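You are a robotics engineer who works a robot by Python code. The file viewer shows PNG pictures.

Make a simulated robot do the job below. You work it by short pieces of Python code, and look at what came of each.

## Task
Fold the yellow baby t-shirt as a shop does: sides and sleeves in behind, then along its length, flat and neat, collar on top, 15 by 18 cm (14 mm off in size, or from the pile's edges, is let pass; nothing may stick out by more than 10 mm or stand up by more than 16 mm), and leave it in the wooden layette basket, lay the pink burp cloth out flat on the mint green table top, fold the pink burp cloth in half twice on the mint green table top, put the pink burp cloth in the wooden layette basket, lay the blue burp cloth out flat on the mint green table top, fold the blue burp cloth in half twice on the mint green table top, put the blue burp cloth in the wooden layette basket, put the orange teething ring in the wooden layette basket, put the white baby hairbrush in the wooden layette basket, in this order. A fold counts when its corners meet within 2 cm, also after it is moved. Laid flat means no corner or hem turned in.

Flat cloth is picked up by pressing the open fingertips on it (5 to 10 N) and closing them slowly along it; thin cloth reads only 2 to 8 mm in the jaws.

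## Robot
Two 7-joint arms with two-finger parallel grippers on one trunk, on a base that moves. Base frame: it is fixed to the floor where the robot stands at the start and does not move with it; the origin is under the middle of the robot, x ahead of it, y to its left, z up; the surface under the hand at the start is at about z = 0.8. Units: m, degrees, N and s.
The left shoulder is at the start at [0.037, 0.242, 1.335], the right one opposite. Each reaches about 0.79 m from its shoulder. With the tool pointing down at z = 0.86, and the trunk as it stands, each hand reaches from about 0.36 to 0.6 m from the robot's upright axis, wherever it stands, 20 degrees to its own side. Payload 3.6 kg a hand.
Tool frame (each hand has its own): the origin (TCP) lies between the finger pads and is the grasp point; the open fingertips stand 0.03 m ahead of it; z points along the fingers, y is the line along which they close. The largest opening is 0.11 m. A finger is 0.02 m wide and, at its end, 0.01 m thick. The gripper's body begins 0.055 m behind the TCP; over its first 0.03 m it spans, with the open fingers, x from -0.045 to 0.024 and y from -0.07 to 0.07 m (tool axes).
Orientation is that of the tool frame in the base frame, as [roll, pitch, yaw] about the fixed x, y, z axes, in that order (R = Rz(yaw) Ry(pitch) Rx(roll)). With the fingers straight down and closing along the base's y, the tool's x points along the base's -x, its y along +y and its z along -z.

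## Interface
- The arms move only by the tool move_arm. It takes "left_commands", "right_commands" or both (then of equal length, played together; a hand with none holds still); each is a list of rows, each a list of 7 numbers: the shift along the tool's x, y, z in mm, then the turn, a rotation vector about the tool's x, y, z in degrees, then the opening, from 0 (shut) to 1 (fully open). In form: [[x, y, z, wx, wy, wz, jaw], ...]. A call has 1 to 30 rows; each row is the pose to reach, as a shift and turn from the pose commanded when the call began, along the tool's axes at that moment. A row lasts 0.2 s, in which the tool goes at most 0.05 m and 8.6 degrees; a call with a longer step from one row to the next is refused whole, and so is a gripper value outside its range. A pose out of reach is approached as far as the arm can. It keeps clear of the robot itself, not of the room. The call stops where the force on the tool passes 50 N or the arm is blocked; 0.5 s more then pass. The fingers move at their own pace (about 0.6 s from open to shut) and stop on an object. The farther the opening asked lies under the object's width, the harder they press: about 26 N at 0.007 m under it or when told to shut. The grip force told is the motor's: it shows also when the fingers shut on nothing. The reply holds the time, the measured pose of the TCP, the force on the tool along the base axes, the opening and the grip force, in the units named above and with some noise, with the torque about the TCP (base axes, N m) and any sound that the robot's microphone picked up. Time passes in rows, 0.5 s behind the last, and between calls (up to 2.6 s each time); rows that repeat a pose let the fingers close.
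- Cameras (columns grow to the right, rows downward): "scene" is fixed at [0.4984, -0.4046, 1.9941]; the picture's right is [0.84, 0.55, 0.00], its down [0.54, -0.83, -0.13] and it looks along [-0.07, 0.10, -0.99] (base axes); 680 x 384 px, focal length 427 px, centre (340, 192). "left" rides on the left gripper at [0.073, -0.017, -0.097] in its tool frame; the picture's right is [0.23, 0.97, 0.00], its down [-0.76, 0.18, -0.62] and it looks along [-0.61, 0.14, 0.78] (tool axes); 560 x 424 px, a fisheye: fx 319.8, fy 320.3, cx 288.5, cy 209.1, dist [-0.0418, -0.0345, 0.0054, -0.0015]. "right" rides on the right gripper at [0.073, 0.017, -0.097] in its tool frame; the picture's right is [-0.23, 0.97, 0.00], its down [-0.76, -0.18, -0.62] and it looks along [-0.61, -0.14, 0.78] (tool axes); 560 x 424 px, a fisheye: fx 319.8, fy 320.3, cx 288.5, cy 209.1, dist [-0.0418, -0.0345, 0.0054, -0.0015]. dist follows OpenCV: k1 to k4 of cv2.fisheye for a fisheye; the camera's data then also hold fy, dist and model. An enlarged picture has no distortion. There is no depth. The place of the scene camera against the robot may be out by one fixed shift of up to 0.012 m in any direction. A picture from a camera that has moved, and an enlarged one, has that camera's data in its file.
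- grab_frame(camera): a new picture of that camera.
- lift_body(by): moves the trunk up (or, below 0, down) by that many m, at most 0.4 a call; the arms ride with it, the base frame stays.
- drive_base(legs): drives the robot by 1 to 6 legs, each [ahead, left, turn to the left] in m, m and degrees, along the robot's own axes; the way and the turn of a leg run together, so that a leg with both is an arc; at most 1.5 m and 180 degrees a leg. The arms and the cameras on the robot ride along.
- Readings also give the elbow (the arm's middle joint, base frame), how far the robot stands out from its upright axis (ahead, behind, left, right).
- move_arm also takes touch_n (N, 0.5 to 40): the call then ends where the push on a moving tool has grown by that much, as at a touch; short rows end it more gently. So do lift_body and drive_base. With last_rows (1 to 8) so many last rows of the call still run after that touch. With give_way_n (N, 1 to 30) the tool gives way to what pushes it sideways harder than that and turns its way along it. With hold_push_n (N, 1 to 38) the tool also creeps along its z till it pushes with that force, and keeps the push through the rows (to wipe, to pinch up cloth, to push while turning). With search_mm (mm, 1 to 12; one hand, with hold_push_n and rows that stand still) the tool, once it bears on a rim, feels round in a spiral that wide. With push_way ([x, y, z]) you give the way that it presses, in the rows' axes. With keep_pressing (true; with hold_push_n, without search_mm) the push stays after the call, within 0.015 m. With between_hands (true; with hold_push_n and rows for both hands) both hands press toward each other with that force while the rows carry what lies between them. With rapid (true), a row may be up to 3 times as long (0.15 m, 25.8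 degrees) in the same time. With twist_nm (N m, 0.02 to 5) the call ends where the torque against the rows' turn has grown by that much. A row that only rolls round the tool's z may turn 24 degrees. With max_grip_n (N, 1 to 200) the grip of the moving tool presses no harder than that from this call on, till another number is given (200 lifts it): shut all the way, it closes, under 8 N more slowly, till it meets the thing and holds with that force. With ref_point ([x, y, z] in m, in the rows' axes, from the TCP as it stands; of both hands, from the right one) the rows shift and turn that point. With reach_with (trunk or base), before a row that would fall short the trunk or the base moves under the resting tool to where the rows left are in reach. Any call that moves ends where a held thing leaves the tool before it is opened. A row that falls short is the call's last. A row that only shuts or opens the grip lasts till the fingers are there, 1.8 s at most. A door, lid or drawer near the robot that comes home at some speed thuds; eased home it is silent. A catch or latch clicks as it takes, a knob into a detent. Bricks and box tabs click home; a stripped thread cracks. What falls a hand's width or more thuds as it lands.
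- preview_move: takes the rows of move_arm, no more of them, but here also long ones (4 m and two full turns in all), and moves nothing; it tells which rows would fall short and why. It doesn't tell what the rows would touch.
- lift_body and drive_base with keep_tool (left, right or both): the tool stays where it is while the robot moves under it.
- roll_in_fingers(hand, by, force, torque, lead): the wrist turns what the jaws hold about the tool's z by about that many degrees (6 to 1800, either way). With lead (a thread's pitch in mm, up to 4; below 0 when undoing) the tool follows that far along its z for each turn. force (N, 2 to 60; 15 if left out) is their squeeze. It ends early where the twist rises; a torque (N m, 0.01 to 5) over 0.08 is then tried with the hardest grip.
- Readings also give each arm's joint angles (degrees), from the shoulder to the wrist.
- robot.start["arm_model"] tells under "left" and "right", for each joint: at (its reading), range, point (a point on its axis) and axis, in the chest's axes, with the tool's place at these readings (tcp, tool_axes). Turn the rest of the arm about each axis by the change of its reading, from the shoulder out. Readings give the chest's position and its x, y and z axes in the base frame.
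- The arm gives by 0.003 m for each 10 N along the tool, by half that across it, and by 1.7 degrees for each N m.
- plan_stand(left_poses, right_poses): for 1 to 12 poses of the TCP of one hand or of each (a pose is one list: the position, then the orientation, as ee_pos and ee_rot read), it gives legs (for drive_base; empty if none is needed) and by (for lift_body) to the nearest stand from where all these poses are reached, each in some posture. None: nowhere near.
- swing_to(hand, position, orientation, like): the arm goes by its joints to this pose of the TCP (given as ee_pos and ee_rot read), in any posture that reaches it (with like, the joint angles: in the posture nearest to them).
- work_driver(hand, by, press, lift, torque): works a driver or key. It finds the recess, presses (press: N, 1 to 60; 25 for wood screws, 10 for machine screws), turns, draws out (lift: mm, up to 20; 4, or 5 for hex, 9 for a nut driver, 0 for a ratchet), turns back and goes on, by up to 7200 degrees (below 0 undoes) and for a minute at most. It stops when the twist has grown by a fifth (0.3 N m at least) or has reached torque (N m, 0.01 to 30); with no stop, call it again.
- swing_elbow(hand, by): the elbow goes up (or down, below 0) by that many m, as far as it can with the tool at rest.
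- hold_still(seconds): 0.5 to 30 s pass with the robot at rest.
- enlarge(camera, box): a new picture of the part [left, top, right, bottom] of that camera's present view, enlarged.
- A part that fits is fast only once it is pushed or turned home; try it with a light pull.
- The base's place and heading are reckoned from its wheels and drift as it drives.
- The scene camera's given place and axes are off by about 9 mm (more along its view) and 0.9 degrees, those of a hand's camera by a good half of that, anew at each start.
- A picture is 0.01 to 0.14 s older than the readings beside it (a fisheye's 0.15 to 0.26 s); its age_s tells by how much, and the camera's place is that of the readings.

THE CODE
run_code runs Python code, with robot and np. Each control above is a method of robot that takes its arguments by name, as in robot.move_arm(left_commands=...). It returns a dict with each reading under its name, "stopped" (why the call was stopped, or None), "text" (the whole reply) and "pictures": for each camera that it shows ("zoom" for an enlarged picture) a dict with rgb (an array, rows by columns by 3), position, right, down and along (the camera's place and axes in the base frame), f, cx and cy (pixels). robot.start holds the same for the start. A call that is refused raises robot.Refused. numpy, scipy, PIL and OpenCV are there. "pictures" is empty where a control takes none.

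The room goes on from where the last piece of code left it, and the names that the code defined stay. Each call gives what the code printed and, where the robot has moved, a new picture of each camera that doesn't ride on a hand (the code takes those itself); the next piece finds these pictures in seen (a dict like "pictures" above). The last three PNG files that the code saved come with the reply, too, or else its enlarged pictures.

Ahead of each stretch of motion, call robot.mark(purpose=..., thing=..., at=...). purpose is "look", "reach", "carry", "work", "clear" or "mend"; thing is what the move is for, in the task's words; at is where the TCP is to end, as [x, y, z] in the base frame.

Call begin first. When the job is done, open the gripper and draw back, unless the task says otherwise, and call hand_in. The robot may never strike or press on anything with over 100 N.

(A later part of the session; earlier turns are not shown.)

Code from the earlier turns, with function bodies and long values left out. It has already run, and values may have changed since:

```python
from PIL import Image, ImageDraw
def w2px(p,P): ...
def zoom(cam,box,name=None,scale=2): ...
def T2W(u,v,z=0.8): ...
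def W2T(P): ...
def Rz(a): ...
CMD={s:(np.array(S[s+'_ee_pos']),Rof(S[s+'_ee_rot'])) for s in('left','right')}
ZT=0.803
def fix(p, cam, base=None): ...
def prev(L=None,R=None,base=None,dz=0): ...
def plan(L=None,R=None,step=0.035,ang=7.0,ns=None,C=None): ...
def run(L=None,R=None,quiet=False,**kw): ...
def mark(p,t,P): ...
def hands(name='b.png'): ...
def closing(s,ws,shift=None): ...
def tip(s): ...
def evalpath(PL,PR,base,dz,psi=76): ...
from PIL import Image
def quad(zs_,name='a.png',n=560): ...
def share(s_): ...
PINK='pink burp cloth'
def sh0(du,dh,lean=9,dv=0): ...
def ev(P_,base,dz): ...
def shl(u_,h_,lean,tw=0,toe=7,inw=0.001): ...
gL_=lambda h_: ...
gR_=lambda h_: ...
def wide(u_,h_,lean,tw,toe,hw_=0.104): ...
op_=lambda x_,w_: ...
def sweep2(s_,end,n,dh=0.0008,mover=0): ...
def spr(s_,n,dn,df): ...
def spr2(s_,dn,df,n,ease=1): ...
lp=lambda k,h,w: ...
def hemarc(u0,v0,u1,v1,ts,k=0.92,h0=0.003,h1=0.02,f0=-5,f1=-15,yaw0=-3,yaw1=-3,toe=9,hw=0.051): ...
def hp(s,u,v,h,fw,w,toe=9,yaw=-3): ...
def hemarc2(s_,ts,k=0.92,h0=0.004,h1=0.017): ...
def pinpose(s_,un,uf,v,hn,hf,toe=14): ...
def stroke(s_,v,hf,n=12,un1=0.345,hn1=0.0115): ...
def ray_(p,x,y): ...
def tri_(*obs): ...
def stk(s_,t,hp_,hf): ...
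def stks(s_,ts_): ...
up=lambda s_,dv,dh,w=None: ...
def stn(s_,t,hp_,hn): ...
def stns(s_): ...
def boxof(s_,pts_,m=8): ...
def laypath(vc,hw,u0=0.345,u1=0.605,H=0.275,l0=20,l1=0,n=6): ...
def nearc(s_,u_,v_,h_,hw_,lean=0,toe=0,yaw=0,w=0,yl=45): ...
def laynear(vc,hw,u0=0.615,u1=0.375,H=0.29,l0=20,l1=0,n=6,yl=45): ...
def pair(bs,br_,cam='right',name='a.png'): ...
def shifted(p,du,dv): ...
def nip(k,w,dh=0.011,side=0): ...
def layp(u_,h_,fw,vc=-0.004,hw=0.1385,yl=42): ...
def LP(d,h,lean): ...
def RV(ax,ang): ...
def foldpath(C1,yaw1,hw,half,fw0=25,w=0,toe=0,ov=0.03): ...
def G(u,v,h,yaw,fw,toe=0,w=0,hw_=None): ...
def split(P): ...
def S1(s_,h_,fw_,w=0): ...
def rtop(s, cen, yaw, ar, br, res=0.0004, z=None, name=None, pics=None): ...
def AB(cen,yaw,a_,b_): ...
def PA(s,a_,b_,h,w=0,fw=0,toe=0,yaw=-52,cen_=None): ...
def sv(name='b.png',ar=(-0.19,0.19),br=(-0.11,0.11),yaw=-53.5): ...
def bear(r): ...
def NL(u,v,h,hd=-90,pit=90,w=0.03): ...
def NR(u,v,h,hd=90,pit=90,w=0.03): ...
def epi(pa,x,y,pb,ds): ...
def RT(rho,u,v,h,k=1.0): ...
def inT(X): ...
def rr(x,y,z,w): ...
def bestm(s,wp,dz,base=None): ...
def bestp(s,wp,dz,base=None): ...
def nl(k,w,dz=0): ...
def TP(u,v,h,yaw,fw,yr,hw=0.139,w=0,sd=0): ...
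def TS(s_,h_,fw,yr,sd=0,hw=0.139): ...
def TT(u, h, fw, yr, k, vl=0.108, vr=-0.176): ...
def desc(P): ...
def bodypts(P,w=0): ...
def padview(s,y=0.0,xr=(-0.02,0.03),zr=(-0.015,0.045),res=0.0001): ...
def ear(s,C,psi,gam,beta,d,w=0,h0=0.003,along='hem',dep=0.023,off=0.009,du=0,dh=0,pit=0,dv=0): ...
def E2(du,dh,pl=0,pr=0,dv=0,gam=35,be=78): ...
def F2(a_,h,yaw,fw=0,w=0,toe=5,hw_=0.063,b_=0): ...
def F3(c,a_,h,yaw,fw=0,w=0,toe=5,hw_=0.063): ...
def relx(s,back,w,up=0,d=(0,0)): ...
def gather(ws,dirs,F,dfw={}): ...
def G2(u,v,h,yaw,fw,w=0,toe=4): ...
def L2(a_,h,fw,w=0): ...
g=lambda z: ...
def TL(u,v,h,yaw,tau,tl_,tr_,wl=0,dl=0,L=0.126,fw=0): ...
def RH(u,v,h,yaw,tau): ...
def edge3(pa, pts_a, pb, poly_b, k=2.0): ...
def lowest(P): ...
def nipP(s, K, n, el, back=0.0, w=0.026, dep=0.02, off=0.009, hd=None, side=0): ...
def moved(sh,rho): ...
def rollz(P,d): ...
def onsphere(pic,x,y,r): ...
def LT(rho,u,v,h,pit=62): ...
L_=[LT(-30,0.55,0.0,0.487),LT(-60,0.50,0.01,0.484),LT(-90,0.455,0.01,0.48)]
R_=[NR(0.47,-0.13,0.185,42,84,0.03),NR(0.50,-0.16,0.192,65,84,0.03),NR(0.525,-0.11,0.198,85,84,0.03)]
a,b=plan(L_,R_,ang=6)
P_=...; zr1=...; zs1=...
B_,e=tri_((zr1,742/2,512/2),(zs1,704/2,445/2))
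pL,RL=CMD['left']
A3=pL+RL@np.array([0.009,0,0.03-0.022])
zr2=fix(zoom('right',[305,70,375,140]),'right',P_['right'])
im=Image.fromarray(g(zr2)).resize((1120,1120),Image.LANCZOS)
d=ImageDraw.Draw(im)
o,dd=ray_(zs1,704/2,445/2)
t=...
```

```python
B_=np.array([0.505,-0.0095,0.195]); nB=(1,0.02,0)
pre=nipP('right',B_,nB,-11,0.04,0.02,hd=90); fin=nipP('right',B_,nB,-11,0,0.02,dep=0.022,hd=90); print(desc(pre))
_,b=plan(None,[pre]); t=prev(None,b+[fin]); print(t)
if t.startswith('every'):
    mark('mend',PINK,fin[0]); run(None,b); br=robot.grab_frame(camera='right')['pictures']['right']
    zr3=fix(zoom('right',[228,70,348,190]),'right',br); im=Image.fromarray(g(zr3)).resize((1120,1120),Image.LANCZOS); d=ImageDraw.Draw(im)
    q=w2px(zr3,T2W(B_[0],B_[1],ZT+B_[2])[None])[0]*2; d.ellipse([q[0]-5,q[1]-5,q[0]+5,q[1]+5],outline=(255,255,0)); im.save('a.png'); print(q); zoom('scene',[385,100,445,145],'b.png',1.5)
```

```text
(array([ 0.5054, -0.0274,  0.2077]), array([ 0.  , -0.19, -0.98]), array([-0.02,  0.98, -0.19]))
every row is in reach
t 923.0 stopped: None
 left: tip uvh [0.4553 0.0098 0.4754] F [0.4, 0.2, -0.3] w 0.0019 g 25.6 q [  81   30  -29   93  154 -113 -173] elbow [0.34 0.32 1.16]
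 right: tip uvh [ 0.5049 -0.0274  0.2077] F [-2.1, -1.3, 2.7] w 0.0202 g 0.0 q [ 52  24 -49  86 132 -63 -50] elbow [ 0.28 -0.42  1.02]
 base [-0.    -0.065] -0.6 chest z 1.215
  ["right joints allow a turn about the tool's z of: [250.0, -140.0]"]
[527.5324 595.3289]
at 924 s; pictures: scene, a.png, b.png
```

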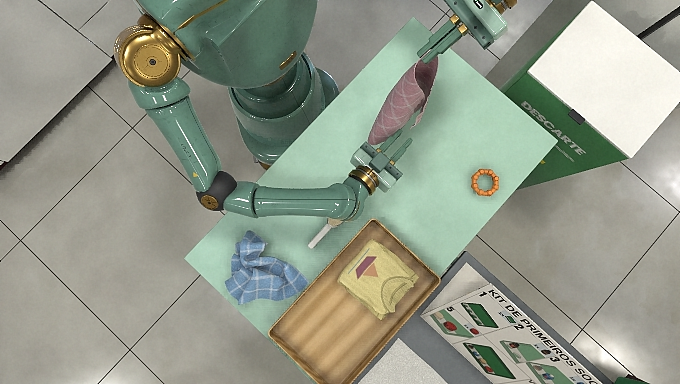

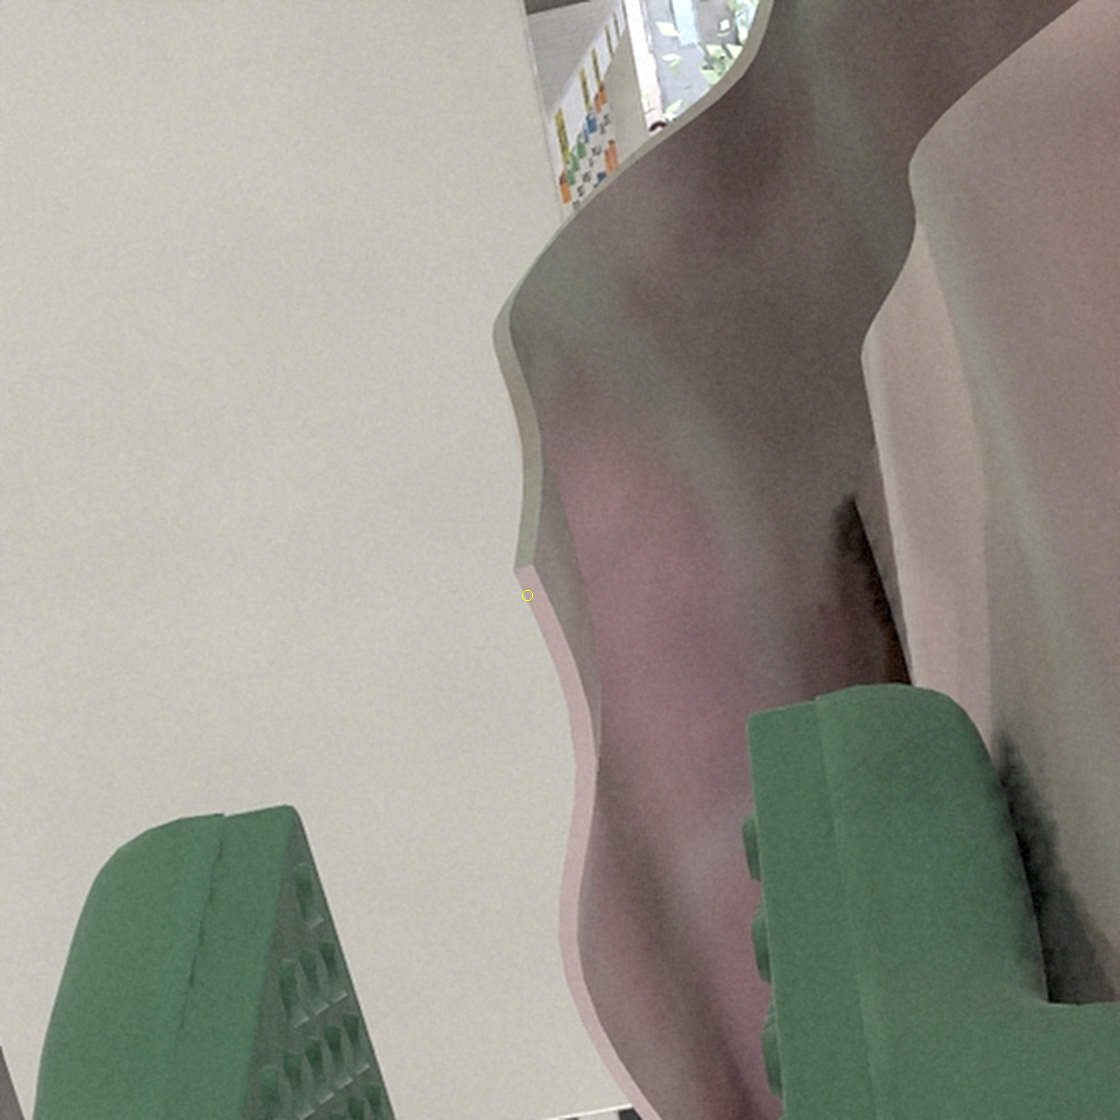

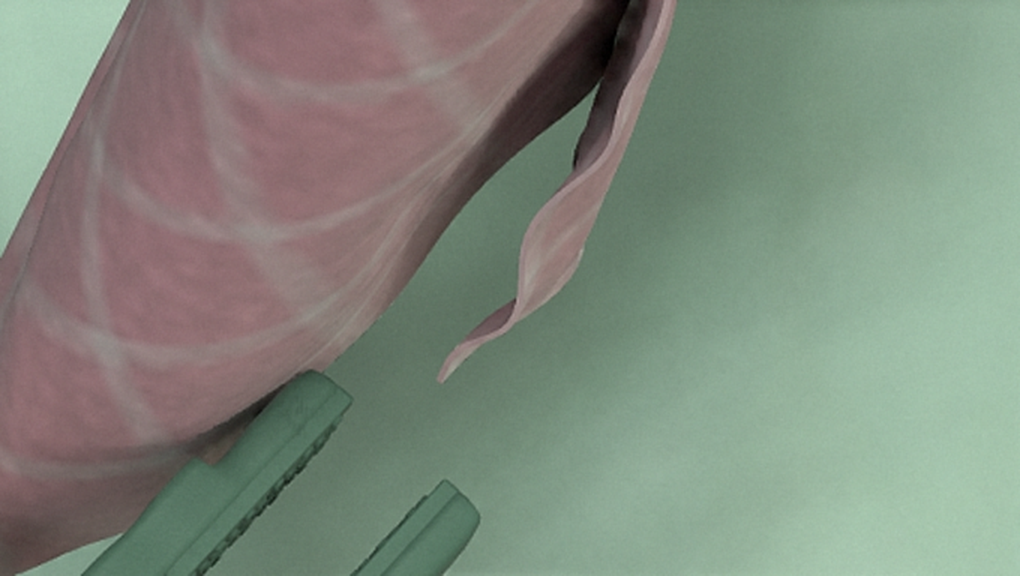

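```python
B2,e=tri_((zr2,458/2,570/2),(zr3,525/2,568/2)); print(B2,e)
B_=np.array([0.505,-0.008,0.194]); fin=nipP('right',B_,nB,-11,0,0.02,dep=0.022,hd=90)
_,b=plan(None,[fin],ns=[3]); run(None,b,quiet=True); z0=zoom('right',[198,60,378,240])
run(None,closing('right',[0.010,0,0])); z1=zoom('right',[198,60,378,240]); z0['rgb']=g(z0); z1['rgb']=g(z1); quad([z0,z1],'a.png',650)
```

```text
[ 0.5017 -0.0498  0.1857] 0.0009
t 926.2 stopped: None
 left: tip uvh [0.4554 0.0102 0.4754] F [0.2, 0.2, -0.5] w 0.0019 g 25.7 q [  81   30  -29   93  154 -113 -172] elbow [0.34 0.32 1.16]
 right: tip uvh [0.5047 0.016  0.1983] F [-2.3, -1.6, 2.6] w 0.0019 g 25.8 q [ 52  19 -52  83 128 -59 -52] elbow [ 0.29 -0.39  1.01]
 base [-0.    -0.065] -0.6 chest z 1.2148
  ["right joints allow a turn about the tool's z of: [250.0, -130.0]"]
at 926 s; pictures: scene, a.png
```

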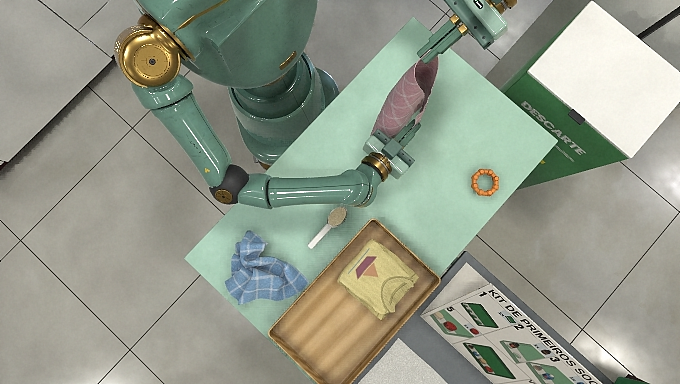

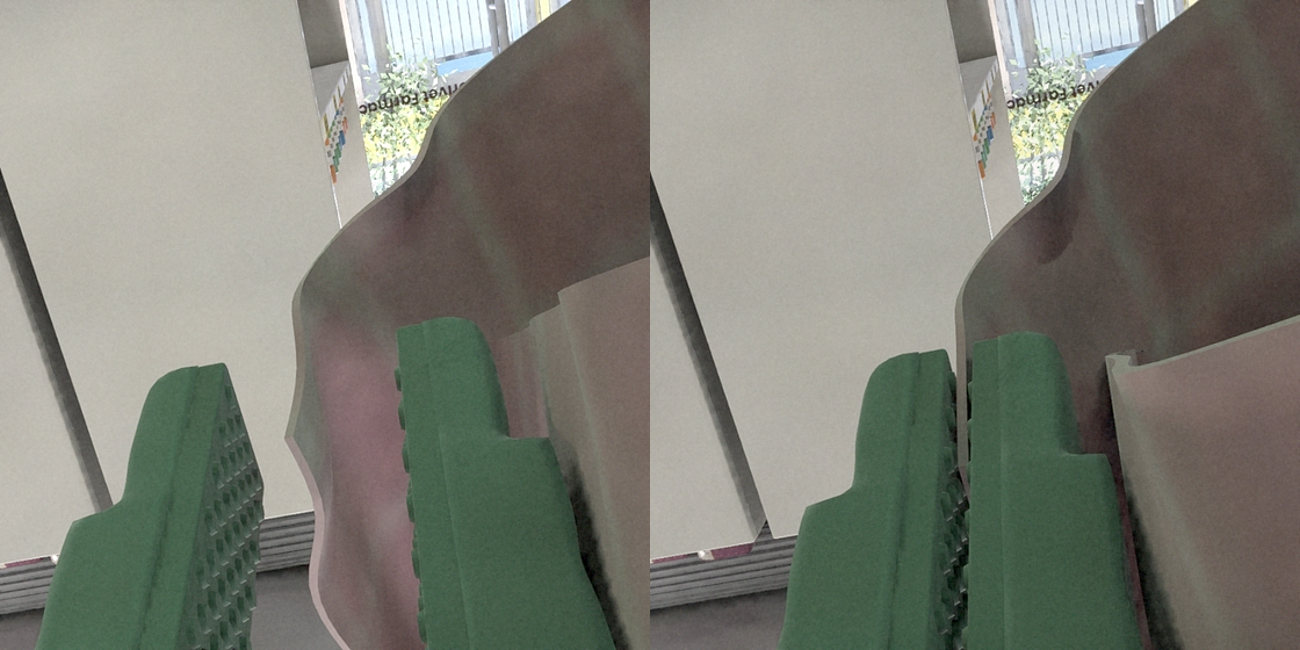

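```python
for rho,pit in((20,97),(30,97),(10,97),(20,105)):
    print(rho,pit,[evalpath([LT(rho,u_,v_,0.48,pit)],None,None,0) for u_,v_ in((0.58,0.0),(0.58,0.05),(0.62,0.03))])
L_=[LT(-90,0.455,0.01,0.48),LT(-90,0.455,0.01,0.48),LT(-55,0.51,0.02,0.482,72),LT(-15,0.57,0.03,0.485,86),LT(18,0.60,0.03,0.485,97)]
R_=[relx('right',0.002,0.02),relx('right',0.05,0.022),NR(0.51,-0.11,0.195,70,82,0.026),NR(0.50,-0.13,0.19,45,82,0.028),NR(0.50,-0.09,0.185,22,82,0.03)]
a,b=plan(L_,R_,ang=6.5); print(len(a),prev(a,b),evalpath(a,b,None,0),min(lowest(x) for x in b))
```

```text
20 97 [(28, 9, 116, np.float64(0.11)), (22, 9, 122, np.float64(0.118)), (33, 9, 111, np.float64(0.153))]
30 97 [(26, 9, 108, np.float64(0.119)), (28, 9, 116, np.float64(0.121)), (36, 9, 105, np.float64(0.159))]
10 97 [(23, 9, 121, np.float64(0.112)), (17, 9, 127, np.float64(0.126)), (28, 9, 116, np.float64(0.158))]
20 105 [(29, 9, 115, np.float64(0.114)), (23, 9, 121, np.float64(0.122)), (33, 9, 111, np.float64(0.157))]
22 every row is in reach (2, np.float64(0.16), 83, np.float64(0.083)) 0.101
at 926 s; pictures: scene
```

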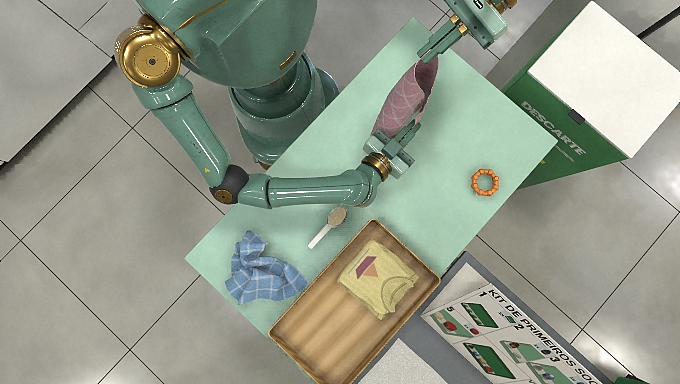

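```python
mark('mend',PINK,b[-1][0]); run(a,b); P_=hands('b.png')
zr1=fix(zoom('right',[180,20,400,240]),'right',P_['right']); Image.fromarray(g(zr1)).resize((1120,1120),Image.LANCZOS).save('a.png')
bs=robot.grab_frame(camera='scene')['pictures']['scene']; zs1=shifted(fix(zoom('scene',[380,90,520,200]),'scene',bs),0.004,-0.003); Image.fromarray(zs1['rgb']).resize((1360,768),Image.LANCZOS).save('top.png')
```

```text
t 931.3 stopped: None
 left: tip uvh [0.5997 0.03   0.48  ] F [0.2, 0.5, -1.1] w 0.0019 g 26.2 q [  56    0  -36  117   -5  -96 -118] elbow [0.32 0.16 1.02]
 right: tip uvh [ 0.4997 -0.0906  0.1815] F [-3.5, 0.2, 1.9] w 0.0299 g 0.0 q [  0  -3 -27 124   4 -43  11] elbow [ 0.05 -0.28  0.9 ]
 base [-0.    -0.065] -0.6 chest z 1.215
  ["left joints allow a turn about the tool's z of: [160.0, -70.0]", "right joints allow a turn about the tool's z of: [0.0, -350.0]"]
at 933 s; pictures: scene, b.png, a.png, top.png
```

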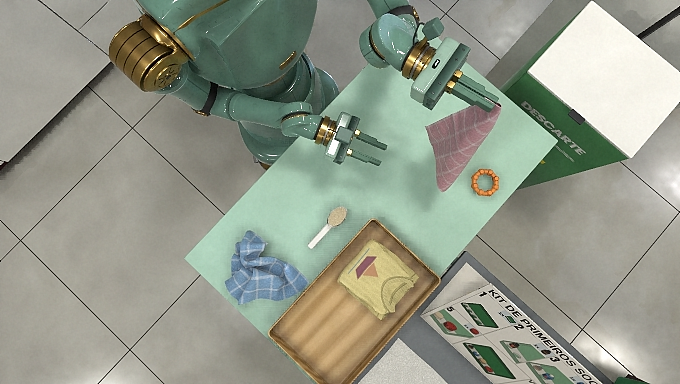

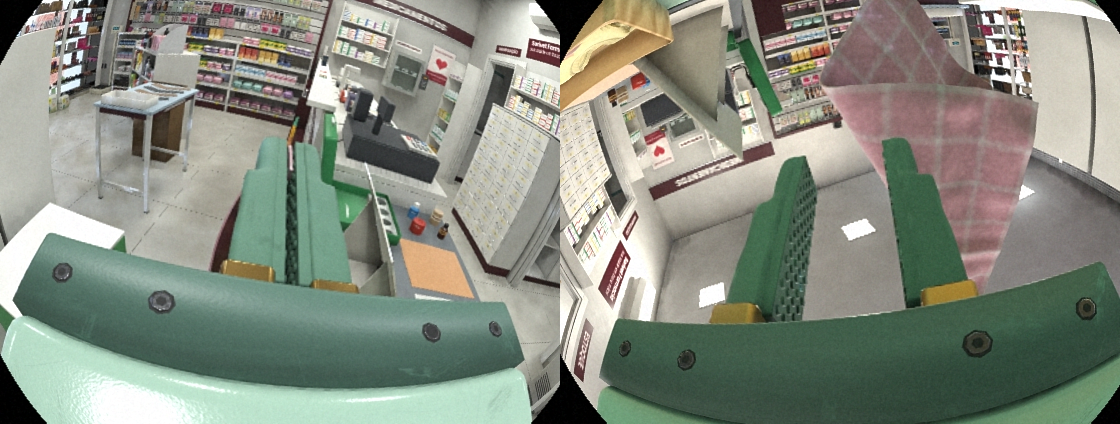

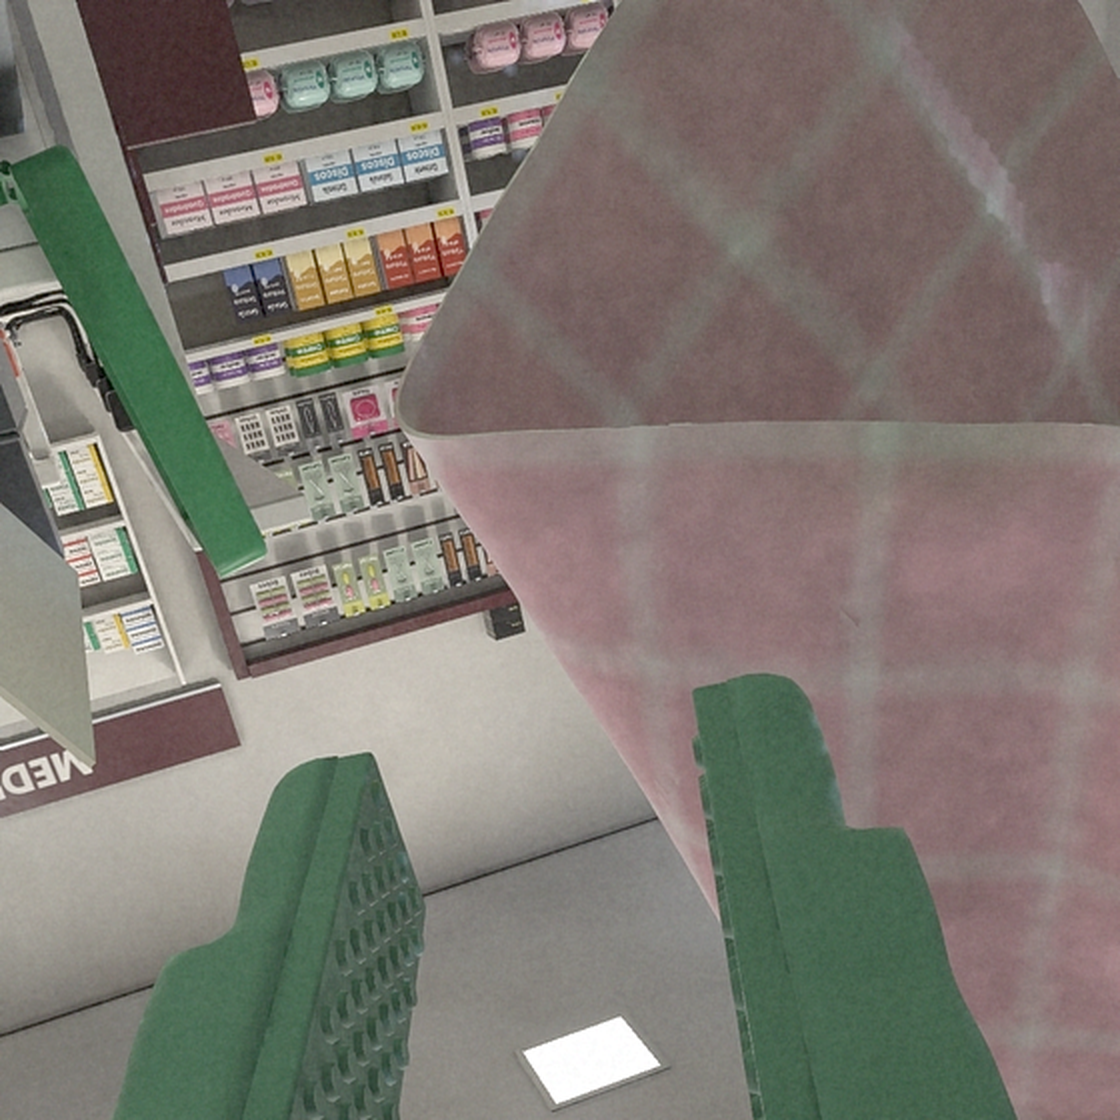

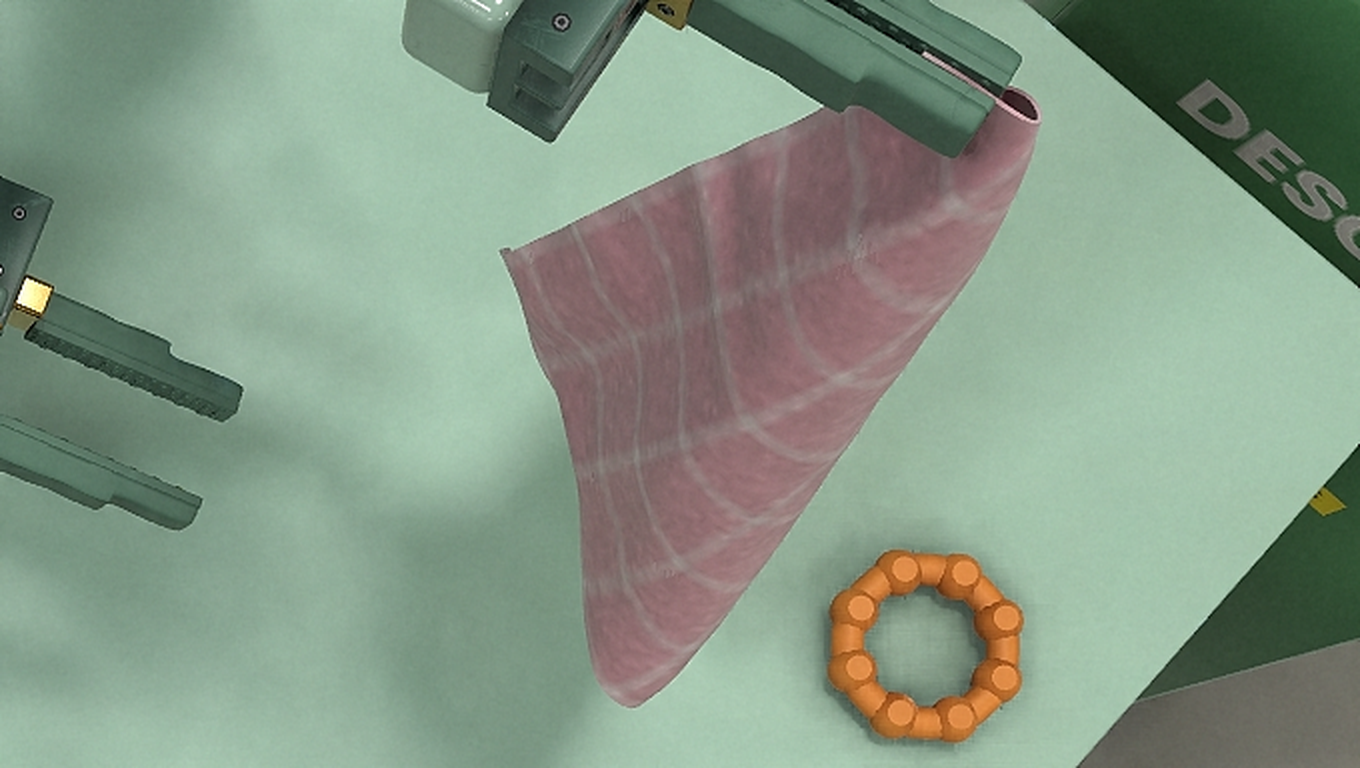

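```python
zr2=fix(zoom('right',[410,50,510,150]),'right',P_['right']); Image.fromarray(g(zr2)).resize((840,840),Image.LANCZOS).save('a.png')
print(tri_((fix(P_['right'],'right'),478,101),(zs1,503/2,250/2)))
print(edge3(zs1,[(530,325),(560,400),(580,480),(590,640)],fix(P_['right'],'right'),[(2*x,2*y) for x,y in[(478,101),(450,96),(420,90),(370,86),(310,85),(264,86)]]))
```

```text
(array([0.5171, 0.026 , 0.1877]), np.float64(0.0024))
[([0.554, -0.192, 0.801], 754), ([0.563, -0.197, 0.8], 749), ([0.572, -0.203, 0.798], 744), ([0.587, -0.217, 0.795], 736)]
at 935 s; pictures: a.png
```

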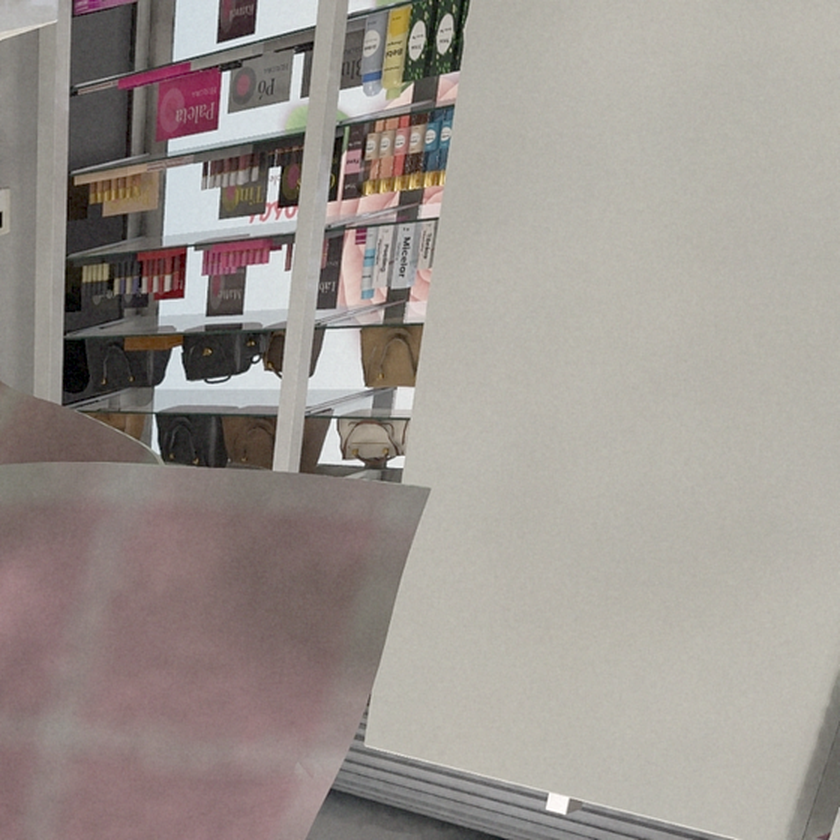

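```python
pr_=fix(P_['right'],'right')
B_,e=tri_((zr2,430/1.5,488/1.5),(zs1,503/2,250/2)); print(B_,e)
poly=[(503,250),(520,300),(540,360),(560,400),(578,470),(585,600),(600,680),(632,705)]
print(edge3(zr2,[(300*2/1.5,474*2/1.5),(150*2/1.5,464*2/1.5)],zs1,poly),edge3(pr_,[(2*400,2*88),(2*340,2*85),(2*280,2*87)],zs1,poly))
tl0=tip('left'); RL0=CMD['left'][1]
def movedL(sh,rho,K,n):
    Q=Rz(rho); R=Q@RL0; t=tl0+np.array(sh); return (T2W(t[0],t[1],ZT+t[2])-0.03*R[:,2],R,0),t+Q@(K-tl0),Q@np.array(n)
nB=(np.sin(np.radians(30)),np.cos(np.radians(30)),0)
for sh in((0,-0.08,0),(0.02,-0.12,0),(0.02,-0.06,0)):
  for rho in(10,20,30):
    Pl,K_,n_=movedL(sh,rho,B_,nB); print(sh,rho,evalpath([Pl],None,None,0),evalpath(None,[nipP('right',K_,n_,-12,k,hd=-10) for k in(0.06,0)],None,0))
```

```text
[0.5105 0.0348 0.1751] 0.0097
[([0.514, 0.032, 0.174], 16), ([0.529, 0.023, 0.172], 1)] [([0.555, 0.006, 0.179], 1), ([0.592, -0.016, 0.175], 2), ([0.627, -0.05, 0.171], 1)]
(0, -0.08, 0) 10 (25, 9, 97, np.float64(0.141)) (-16, 9, 95, np.float64(0.052))
(0, -0.08, 0) 20 (18, 9, 87, np.float64(0.162)) (16, 9, 104, np.float64(0.03))
(0, -0.08, 0) 30 (11, 9, 75, np.float64(0.19)) (22, 9, 111, np.float64(0.031))
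(0.02, -0.12, 0) 10 (20, 9, 85, np.float64(0.168)) (1, 9, 99, np.float64(0.06))
(0.02, -0.12, 0) 20 (13, 9, 73, np.float64(0.192)) (26, 9, 107, np.float64(0.047))
(0.02, -0.12, 0) 30 (4, 9, 57, np.float64(0.222)) (20, 9, 113, np.float64(0.057))
(0.02, -0.06, 0) 10 (30, 9, 97, np.float64(0.158)) (2, 9, 87, np.float64(0.077))
(0.02, -0.06, 0) 20 (22, 9, 87, np.float64(0.177)) (23, 9, 97, np.float64(0.053))
(0.02, -0.06, 0) 30 (14, 9, 75, np.float64(0.204)) (28, 9, 105, np.float64(0.049))
at 935 s; pictures: none, as the robot has not moved
```

```python
br=robot.grab_frame(camera='right')['pictures']['right']; bs=robot.grab_frame(camera='scene')['pictures']['scene']
zr1=fix(zoom('right',[250,0,500,250]),'right',br); zs1=shifted(fix(zoom('scene',[400,100,510,200]),'scene',bs),0.004,-0.003)
Image.fromarray(g(zr1)).resize((1120,1120),Image.LANCZOS).save('a.png'); Image.fromarray(zs1['rgb']).resize((1360,768),Image.LANCZOS).save('top.png')
```

```text
at 935 s; pictures: a.png, top.png
```

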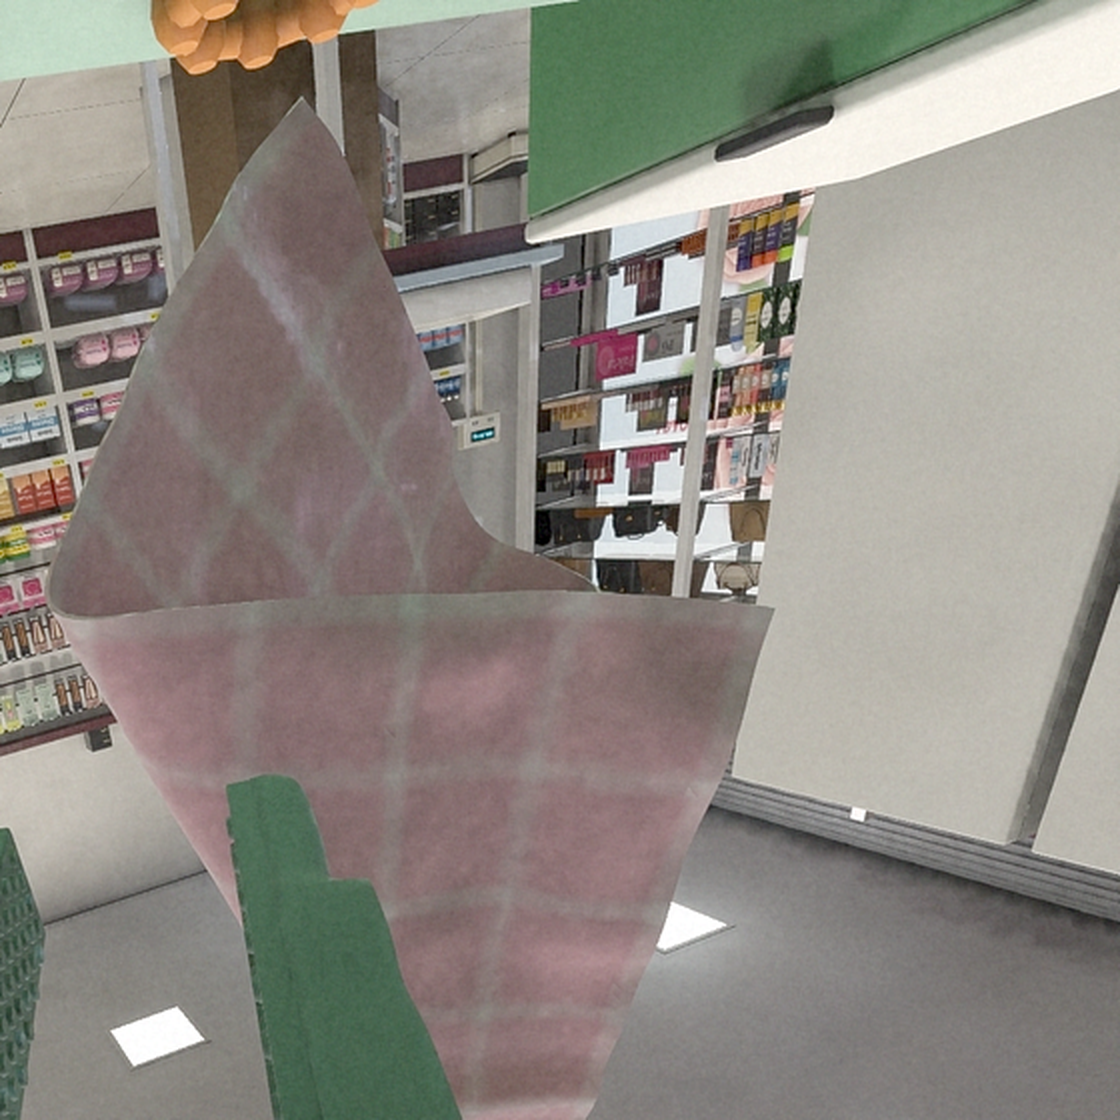

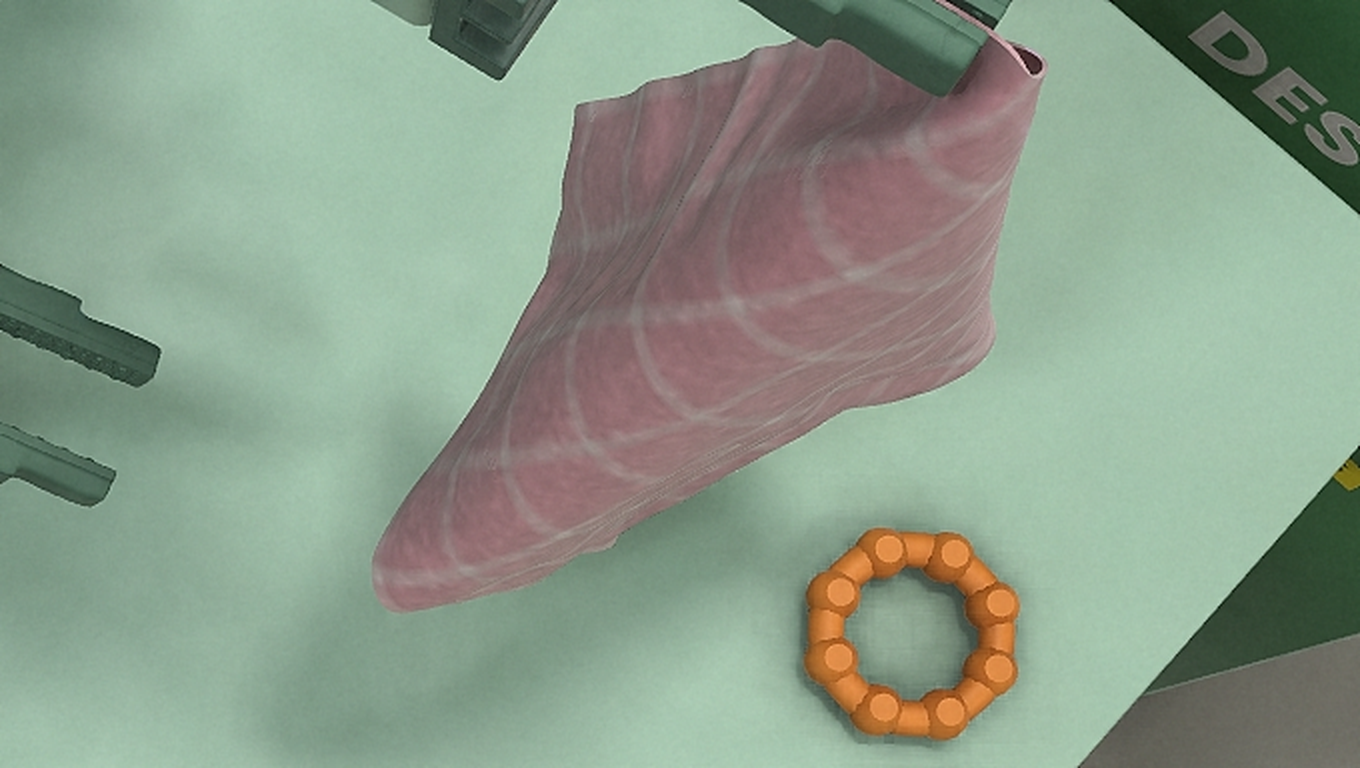

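```python
B_,e=tri_((zr1,773/2,607/2),(zs1,575/2,105/2)); print(B_,e)
print(edge3(zr1,[(680,597),(580,591),(420,594),(250,600)],zs1,[(575,105),(565,180),(548,270),(500,350),(440,440),(375,560)]))
for tp_,rho,pit in(((0.62,-0.04),45,110),((0.62,-0.02),45,110),((0.62,-0.04),50,105)):
    Pl=LT(rho,*tp_,0.485,pit); Bp=np.array([*tp_,0])+Rz(45)@(B_-tl0)+[0,0,0.481]
    print(evalpath([Pl],None,None,0),np.round(Bp,3),[evalpath(None,[NR(Bp[0]-k*np.cos(np.radians(hd)),Bp[1]-k*np.sin(np.radians(hd)),0.19,hd,82) for k in(0.04,-0.02)],None,0)[0::3] for hd in(-10,0,10)])
```

```text
[0.5289 0.0738 0.1873] 0.0003
[([0.54, 0.059, 0.182], 1), ([0.551, 0.041, 0.177], 1), ([0.562, 0.007, 0.17], 1), ([0.569, -0.032, 0.162], 2)]
(18, 9, 76, np.float64(0.203)) [ 0.539 -0.059  0.188] [(26, np.float64(0.054)), (31, np.float64(0.045)), (25, np.float64(0.052))]
(22, 9, 80, np.float64(0.199)) [ 0.539 -0.039  0.188] [(24, np.float64(0.059)), (32, np.float64(0.047)), (28, np.float64(0.05))]
(14, 9, 70, np.float64(0.214)) [ 0.539 -0.059  0.188] [(26, np.float64(0.054)), (31, np.float64(0.045)), (25, np.float64(0.052))]
at 935 s; pictures: none, as the robot has not moved
```

```python
L_=[LT(20,0.601,0.028,0.485,98),LT(43,0.627,-0.016,0.485,109),LT(45,0.63,-0.02,0.485,110)]
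R_=[NR(0.499,-0.088,0.186,21,82,0.03),NR(0.495,-0.058,0.194,9,82,0.03),NR(0.495,-0.055,0.195,8,82,0.03)]
a,b=plan(L_,R_,ns=[1,6,1]); t=prev(a,b); print(t,evalpath(a,b,None,0))
if t.startswith('every'):
    mark('mend',PINK,b[-1][0]); run(a,b)
```

```text
every row is in reach (20, np.float64(0.081), 78, np.float64(0.044))
t 937.9 stopped: None
 left: tip uvh [ 0.6296 -0.02    0.48  ] F [0.0, 0.8, -1.2] w 0.0019 g 26.0 q [  64  -14  -46   78  -40 -103  -92] elbow [0.33 0.08 1.07]
 right: tip uvh [ 0.4954 -0.0553  0.1919] F [-3.4, 0.2, 2.0] w 0.0299 g 0.1 q [  8  -4 -45 118 -33 -60  55] elbow [ 0.09 -0.26  0.9 ]
 base [-0.    -0.065] -0.6 chest z 1.2146
  ["left joints allow a turn about the tool's z of: [160.0, -270.0]", "right joints allow a turn about the tool's z of: [0.0, -200.0]"]
at 938 s; pictures: scene
```

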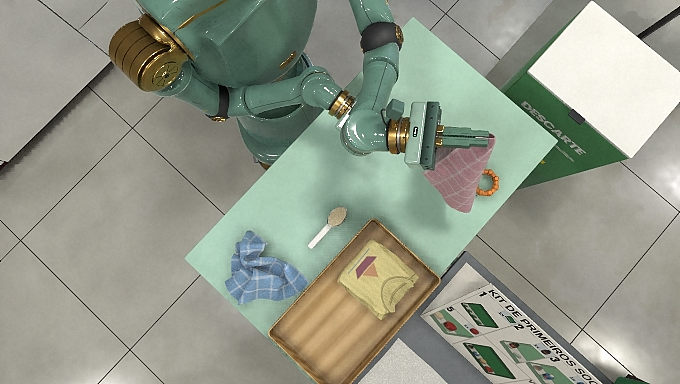

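```python
br=robot.grab_frame(camera='right')['pictures']['right']; bs=robot.grab_frame(camera='scene')['pictures']['scene']
zr1=fix(zoom('right',[180,10,410,240]),'right',br); zs1=shifted(fix(zoom('scene',[370,115,490,215]),'scene',bs),0.004,-0.003)
Image.fromarray(g(zr1)).resize((1120,1120),Image.LANCZOS).save('a.png'); Image.fromarray(zs1['rgb']).resize((1360,768),Image.LANCZOS).save('top.png')
```

```text
at 940 s; pictures: a.png, top.png
```

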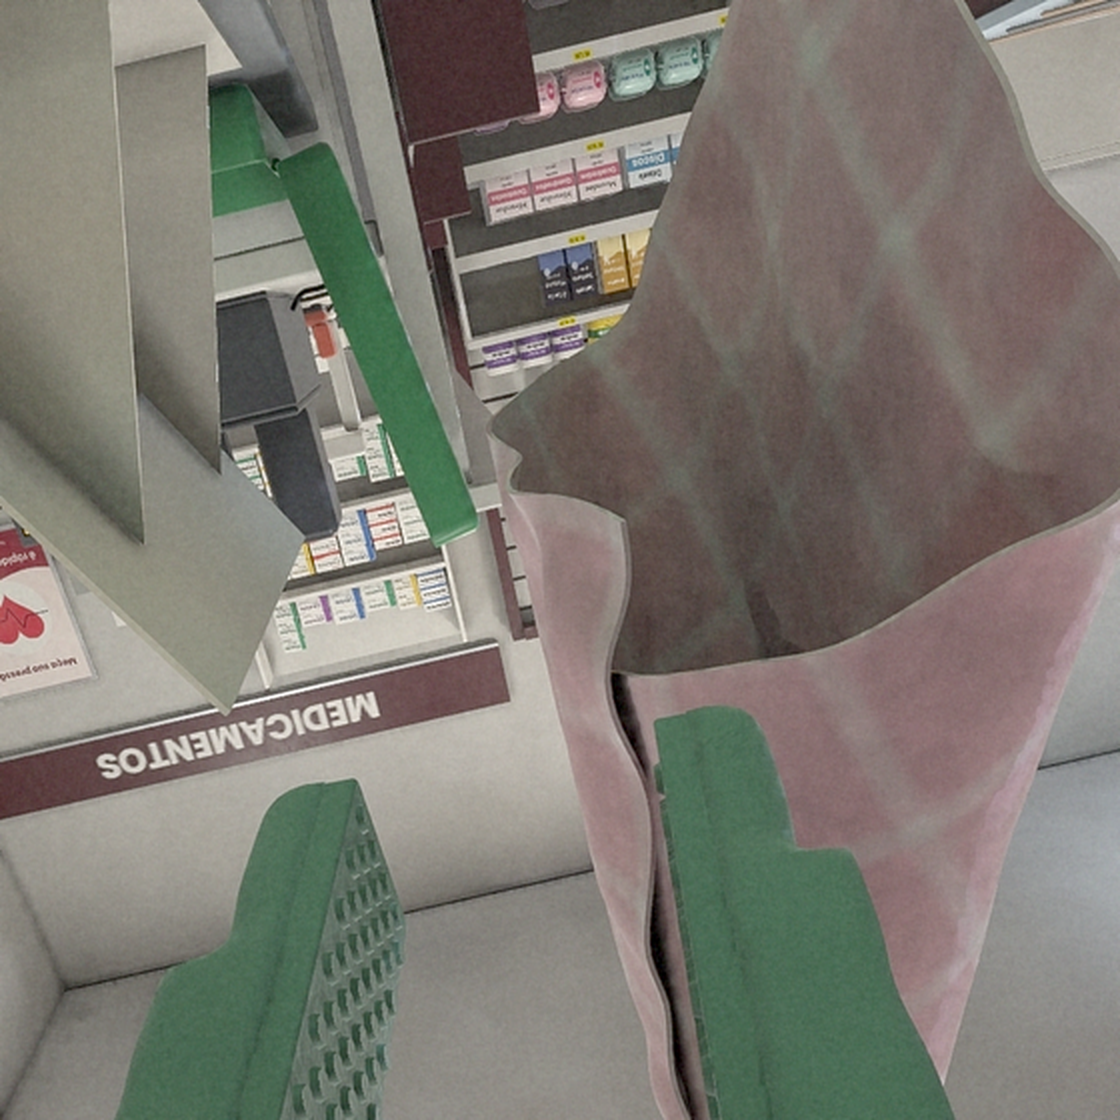

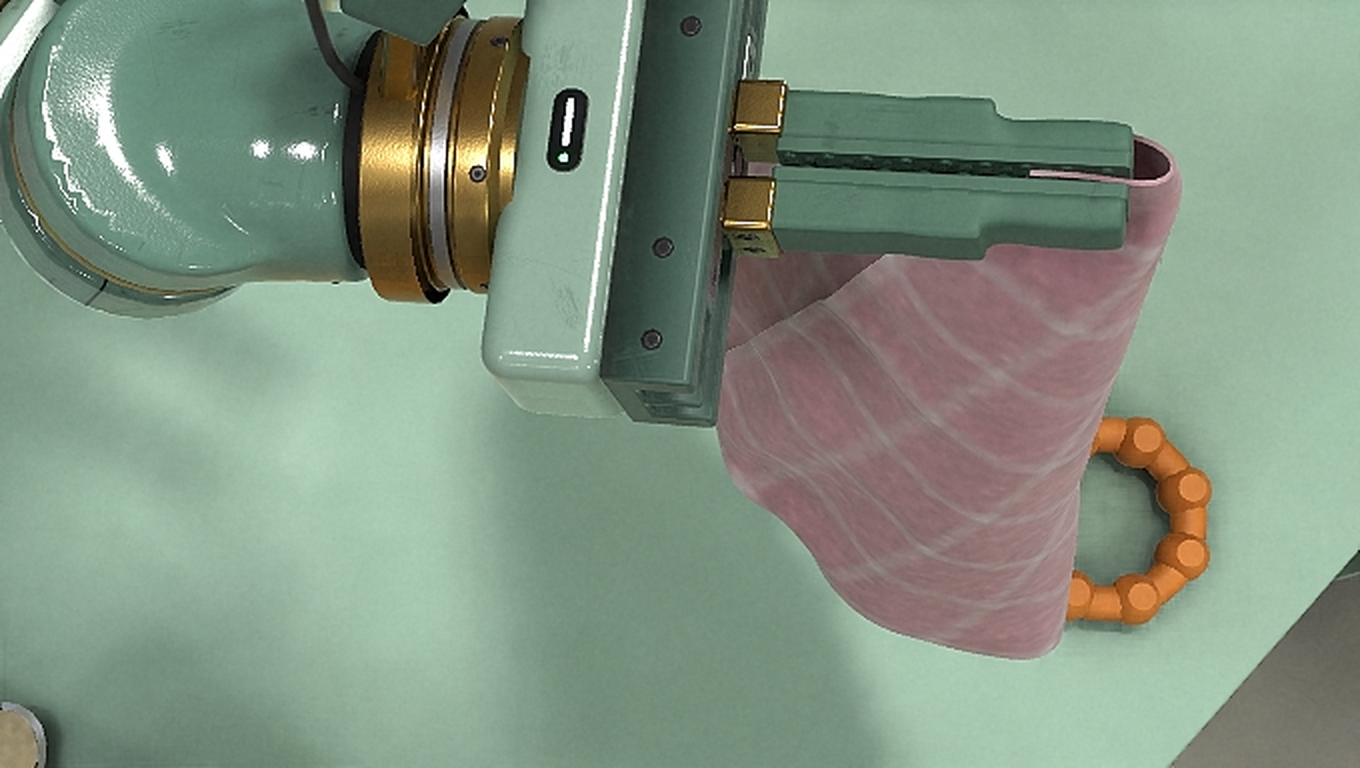

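```python
pL,RL=CMD['left']; A3=pL+RL@np.array([0.009,0,0.03-0.022]); print(np.round(W2T(A3)-[0,0,ZT],3))
o,d=ray_(zr1,626/2,520/2)
for k in np.arange(0.17,0.26,0.01):
    X=o+d*k; print(round(k,2),np.round(W2T(X)-[0,0,ZT],4),round(np.linalg.norm(X-A3),4),np.round(w2px(zs1,X[None])[0]*2))
print(edge3(zr1,[(620,620),(608,680),(640,780),(650,900),(675,1040)],zs1,[(715,356),(728,350),(825,300),(885,255)]))
print(edge3(zr1,[(580,502),(520,490),(518,455),(490,428)],zs1,[(716,380),(718,430),(735,480),(790,520),(840,590),(900,635),(1030,658)]))
```

```text
[ 0.61  -0.034  0.481]
0.17 [ 0.5319 -0.0333  0.1698] 0.3208 [538. 257.]
0.18 [ 0.5417 -0.0319  0.1715] 0.3168 [565. 273.]
0.19 [ 0.5514 -0.0305  0.1733] 0.3132 [593. 290.]
0.2 [ 0.5612 -0.0291  0.1751] 0.3097 [620. 306.]
0.21 [ 0.5709 -0.0277  0.1768] 0.3066 [648. 322.]
0.22 [ 0.5806 -0.0263  0.1786] 0.3038 [675. 339.]
0.23 [ 0.5904 -0.0249  0.1804] 0.3013 [703. 355.]
0.24 [ 0.6001 -0.0235  0.1821] 0.2991 [731. 372.]
0.25 [ 0.6099 -0.0221  0.1839] 0.2972 [759. 389.]
[([0.593, -0.029, 0.198], 3), ([0.593, -0.033, 0.208], 7), ([0.595, -0.03, 0.23], 1), ([0.596, -0.033, 0.257], 1), ([0.598, -0.033, 0.295], 1)]
[([0.602, -0.031, 0.178], 1), ([0.614, -0.041, 0.175], 1), ([0.721, -0.032, 0.181], 1), ([0.635, -0.042, 0.165], 0)]
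at 940 s; pictures: none, as the robot has not moved
```

```python
B_=np.array([0.591,-0.025,0.1805]); nB=(np.sin(np.radians(16)),np.cos(np.radians(16)),0)
pre=nipP('right',B_,nB,-8,0.04,0.024,hd=-10); fin=nipP('right',B_,nB,-8,0,0.024,dep=0.022,hd=-10); print(desc(pre))
_,b=plan(None,[pre],ang=6); t=prev(None,b+[fin]); print(t,evalpath(None,b+[fin],None,0))
if t.startswith('every'):
    mark('mend',PINK,fin[0]); run(None,b); br=robot.grab_frame(camera='right')['pictures']['right']
    zr3=fix(zoom('right',[228,70,348,190]),'right',br); im=Image.fromarray(g(zr3)).resize((1120,1120),Image.LANCZOS); d=ImageDraw.Draw(im)
    q=w2px(zr3,T2W(B_[0],B_[1],ZT+B_[2])[None])[0]*2; d.ellipse([q[0]-5,q[1]-5,q[0]+5,q[1]+5],outline=(255,255,0)); im.save('a.png'); print(q)
```

```text
(array([ 0.5732, -0.0199,  0.1922]), array([-0.13,  0.04, -0.99]), array([ 0.95, -0.27, -0.14]))
right hand would fall short: row 3, 4, 5 (row 3: the arm would meet the robot's body; short by 0.023 m and 6.0 degrees; the last pose is in reach with the trunk moved by 0.05 m; with reach_with the robot looks for a place from which the rows are in reach) (17, 9, 74, np.float64(0.061))
at 942 s; pictures: scene
```

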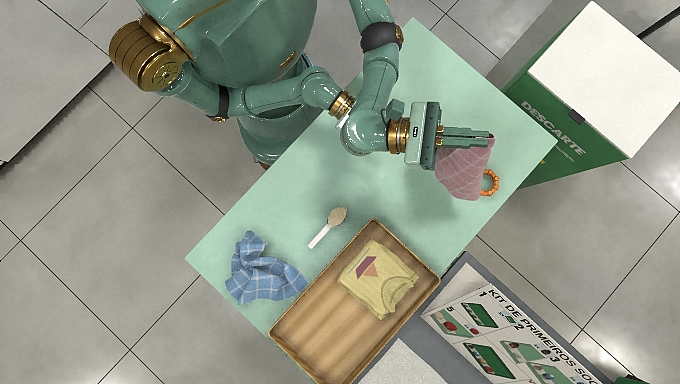

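```python
br=robot.grab_frame(camera='right')['pictures']['right']; bs=robot.grab_frame(camera='scene')['pictures']['scene']
zr1=fix(zoom('right',[230,10,460,240]),'right',br); zs1=shifted(fix(zoom('scene',[400,115,520,215]),'scene',bs),0.004,-0.003)
Image.fromarray(g(zr1)).resize((1120,1120),Image.LANCZOS).save('a.png'); Image.fromarray(zs1['rgb']).resize((1360,768),Image.LANCZOS).save('top.png')
for hd in(16,10,5,0):
  for dv_ in(0,-0.04,-0.08):
    n_=(np.sin(np.radians(hd)),np.cos(np.radians(hd)),0); K_=B_+[0,dv_,0]
    _,b=plan(None,[nipP('right',K_,n_,-8,k,0.024,hd=-10) for k in(0.04,0)],ang=6); print(-hd,dv_,prev(None,b)[:60])
```

```text
-16 0 right hand would fall short: row 3, 4, 5, 6 (row 3: the arm 
-16 -0.04 right hand would fall short: row 3, 4, 5, 6 (row 3: the arm 
-16 -0.08 every row is in reach
-10 0 right hand would fall short: row 3, 4, 5 (row 3: the arm wou
-10 -0.04 right hand would fall short: row 3, 4, 5 (row 3: the arm wou
-10 -0.08 every row is in reach
-5 0 right hand would fall short: row 3, 4, 5 (row 3: the arm wou
-5 -0.04 every row is in reach
-5 -0.08 every row is in reach
0 0 right hand would fall short: row 3, 4, 5 (row 3: the arm wou
0 -0.04 every row is in reach
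0 -0.08 every row is in reach
at 942 s; pictures: scene, a.png, top.png
```

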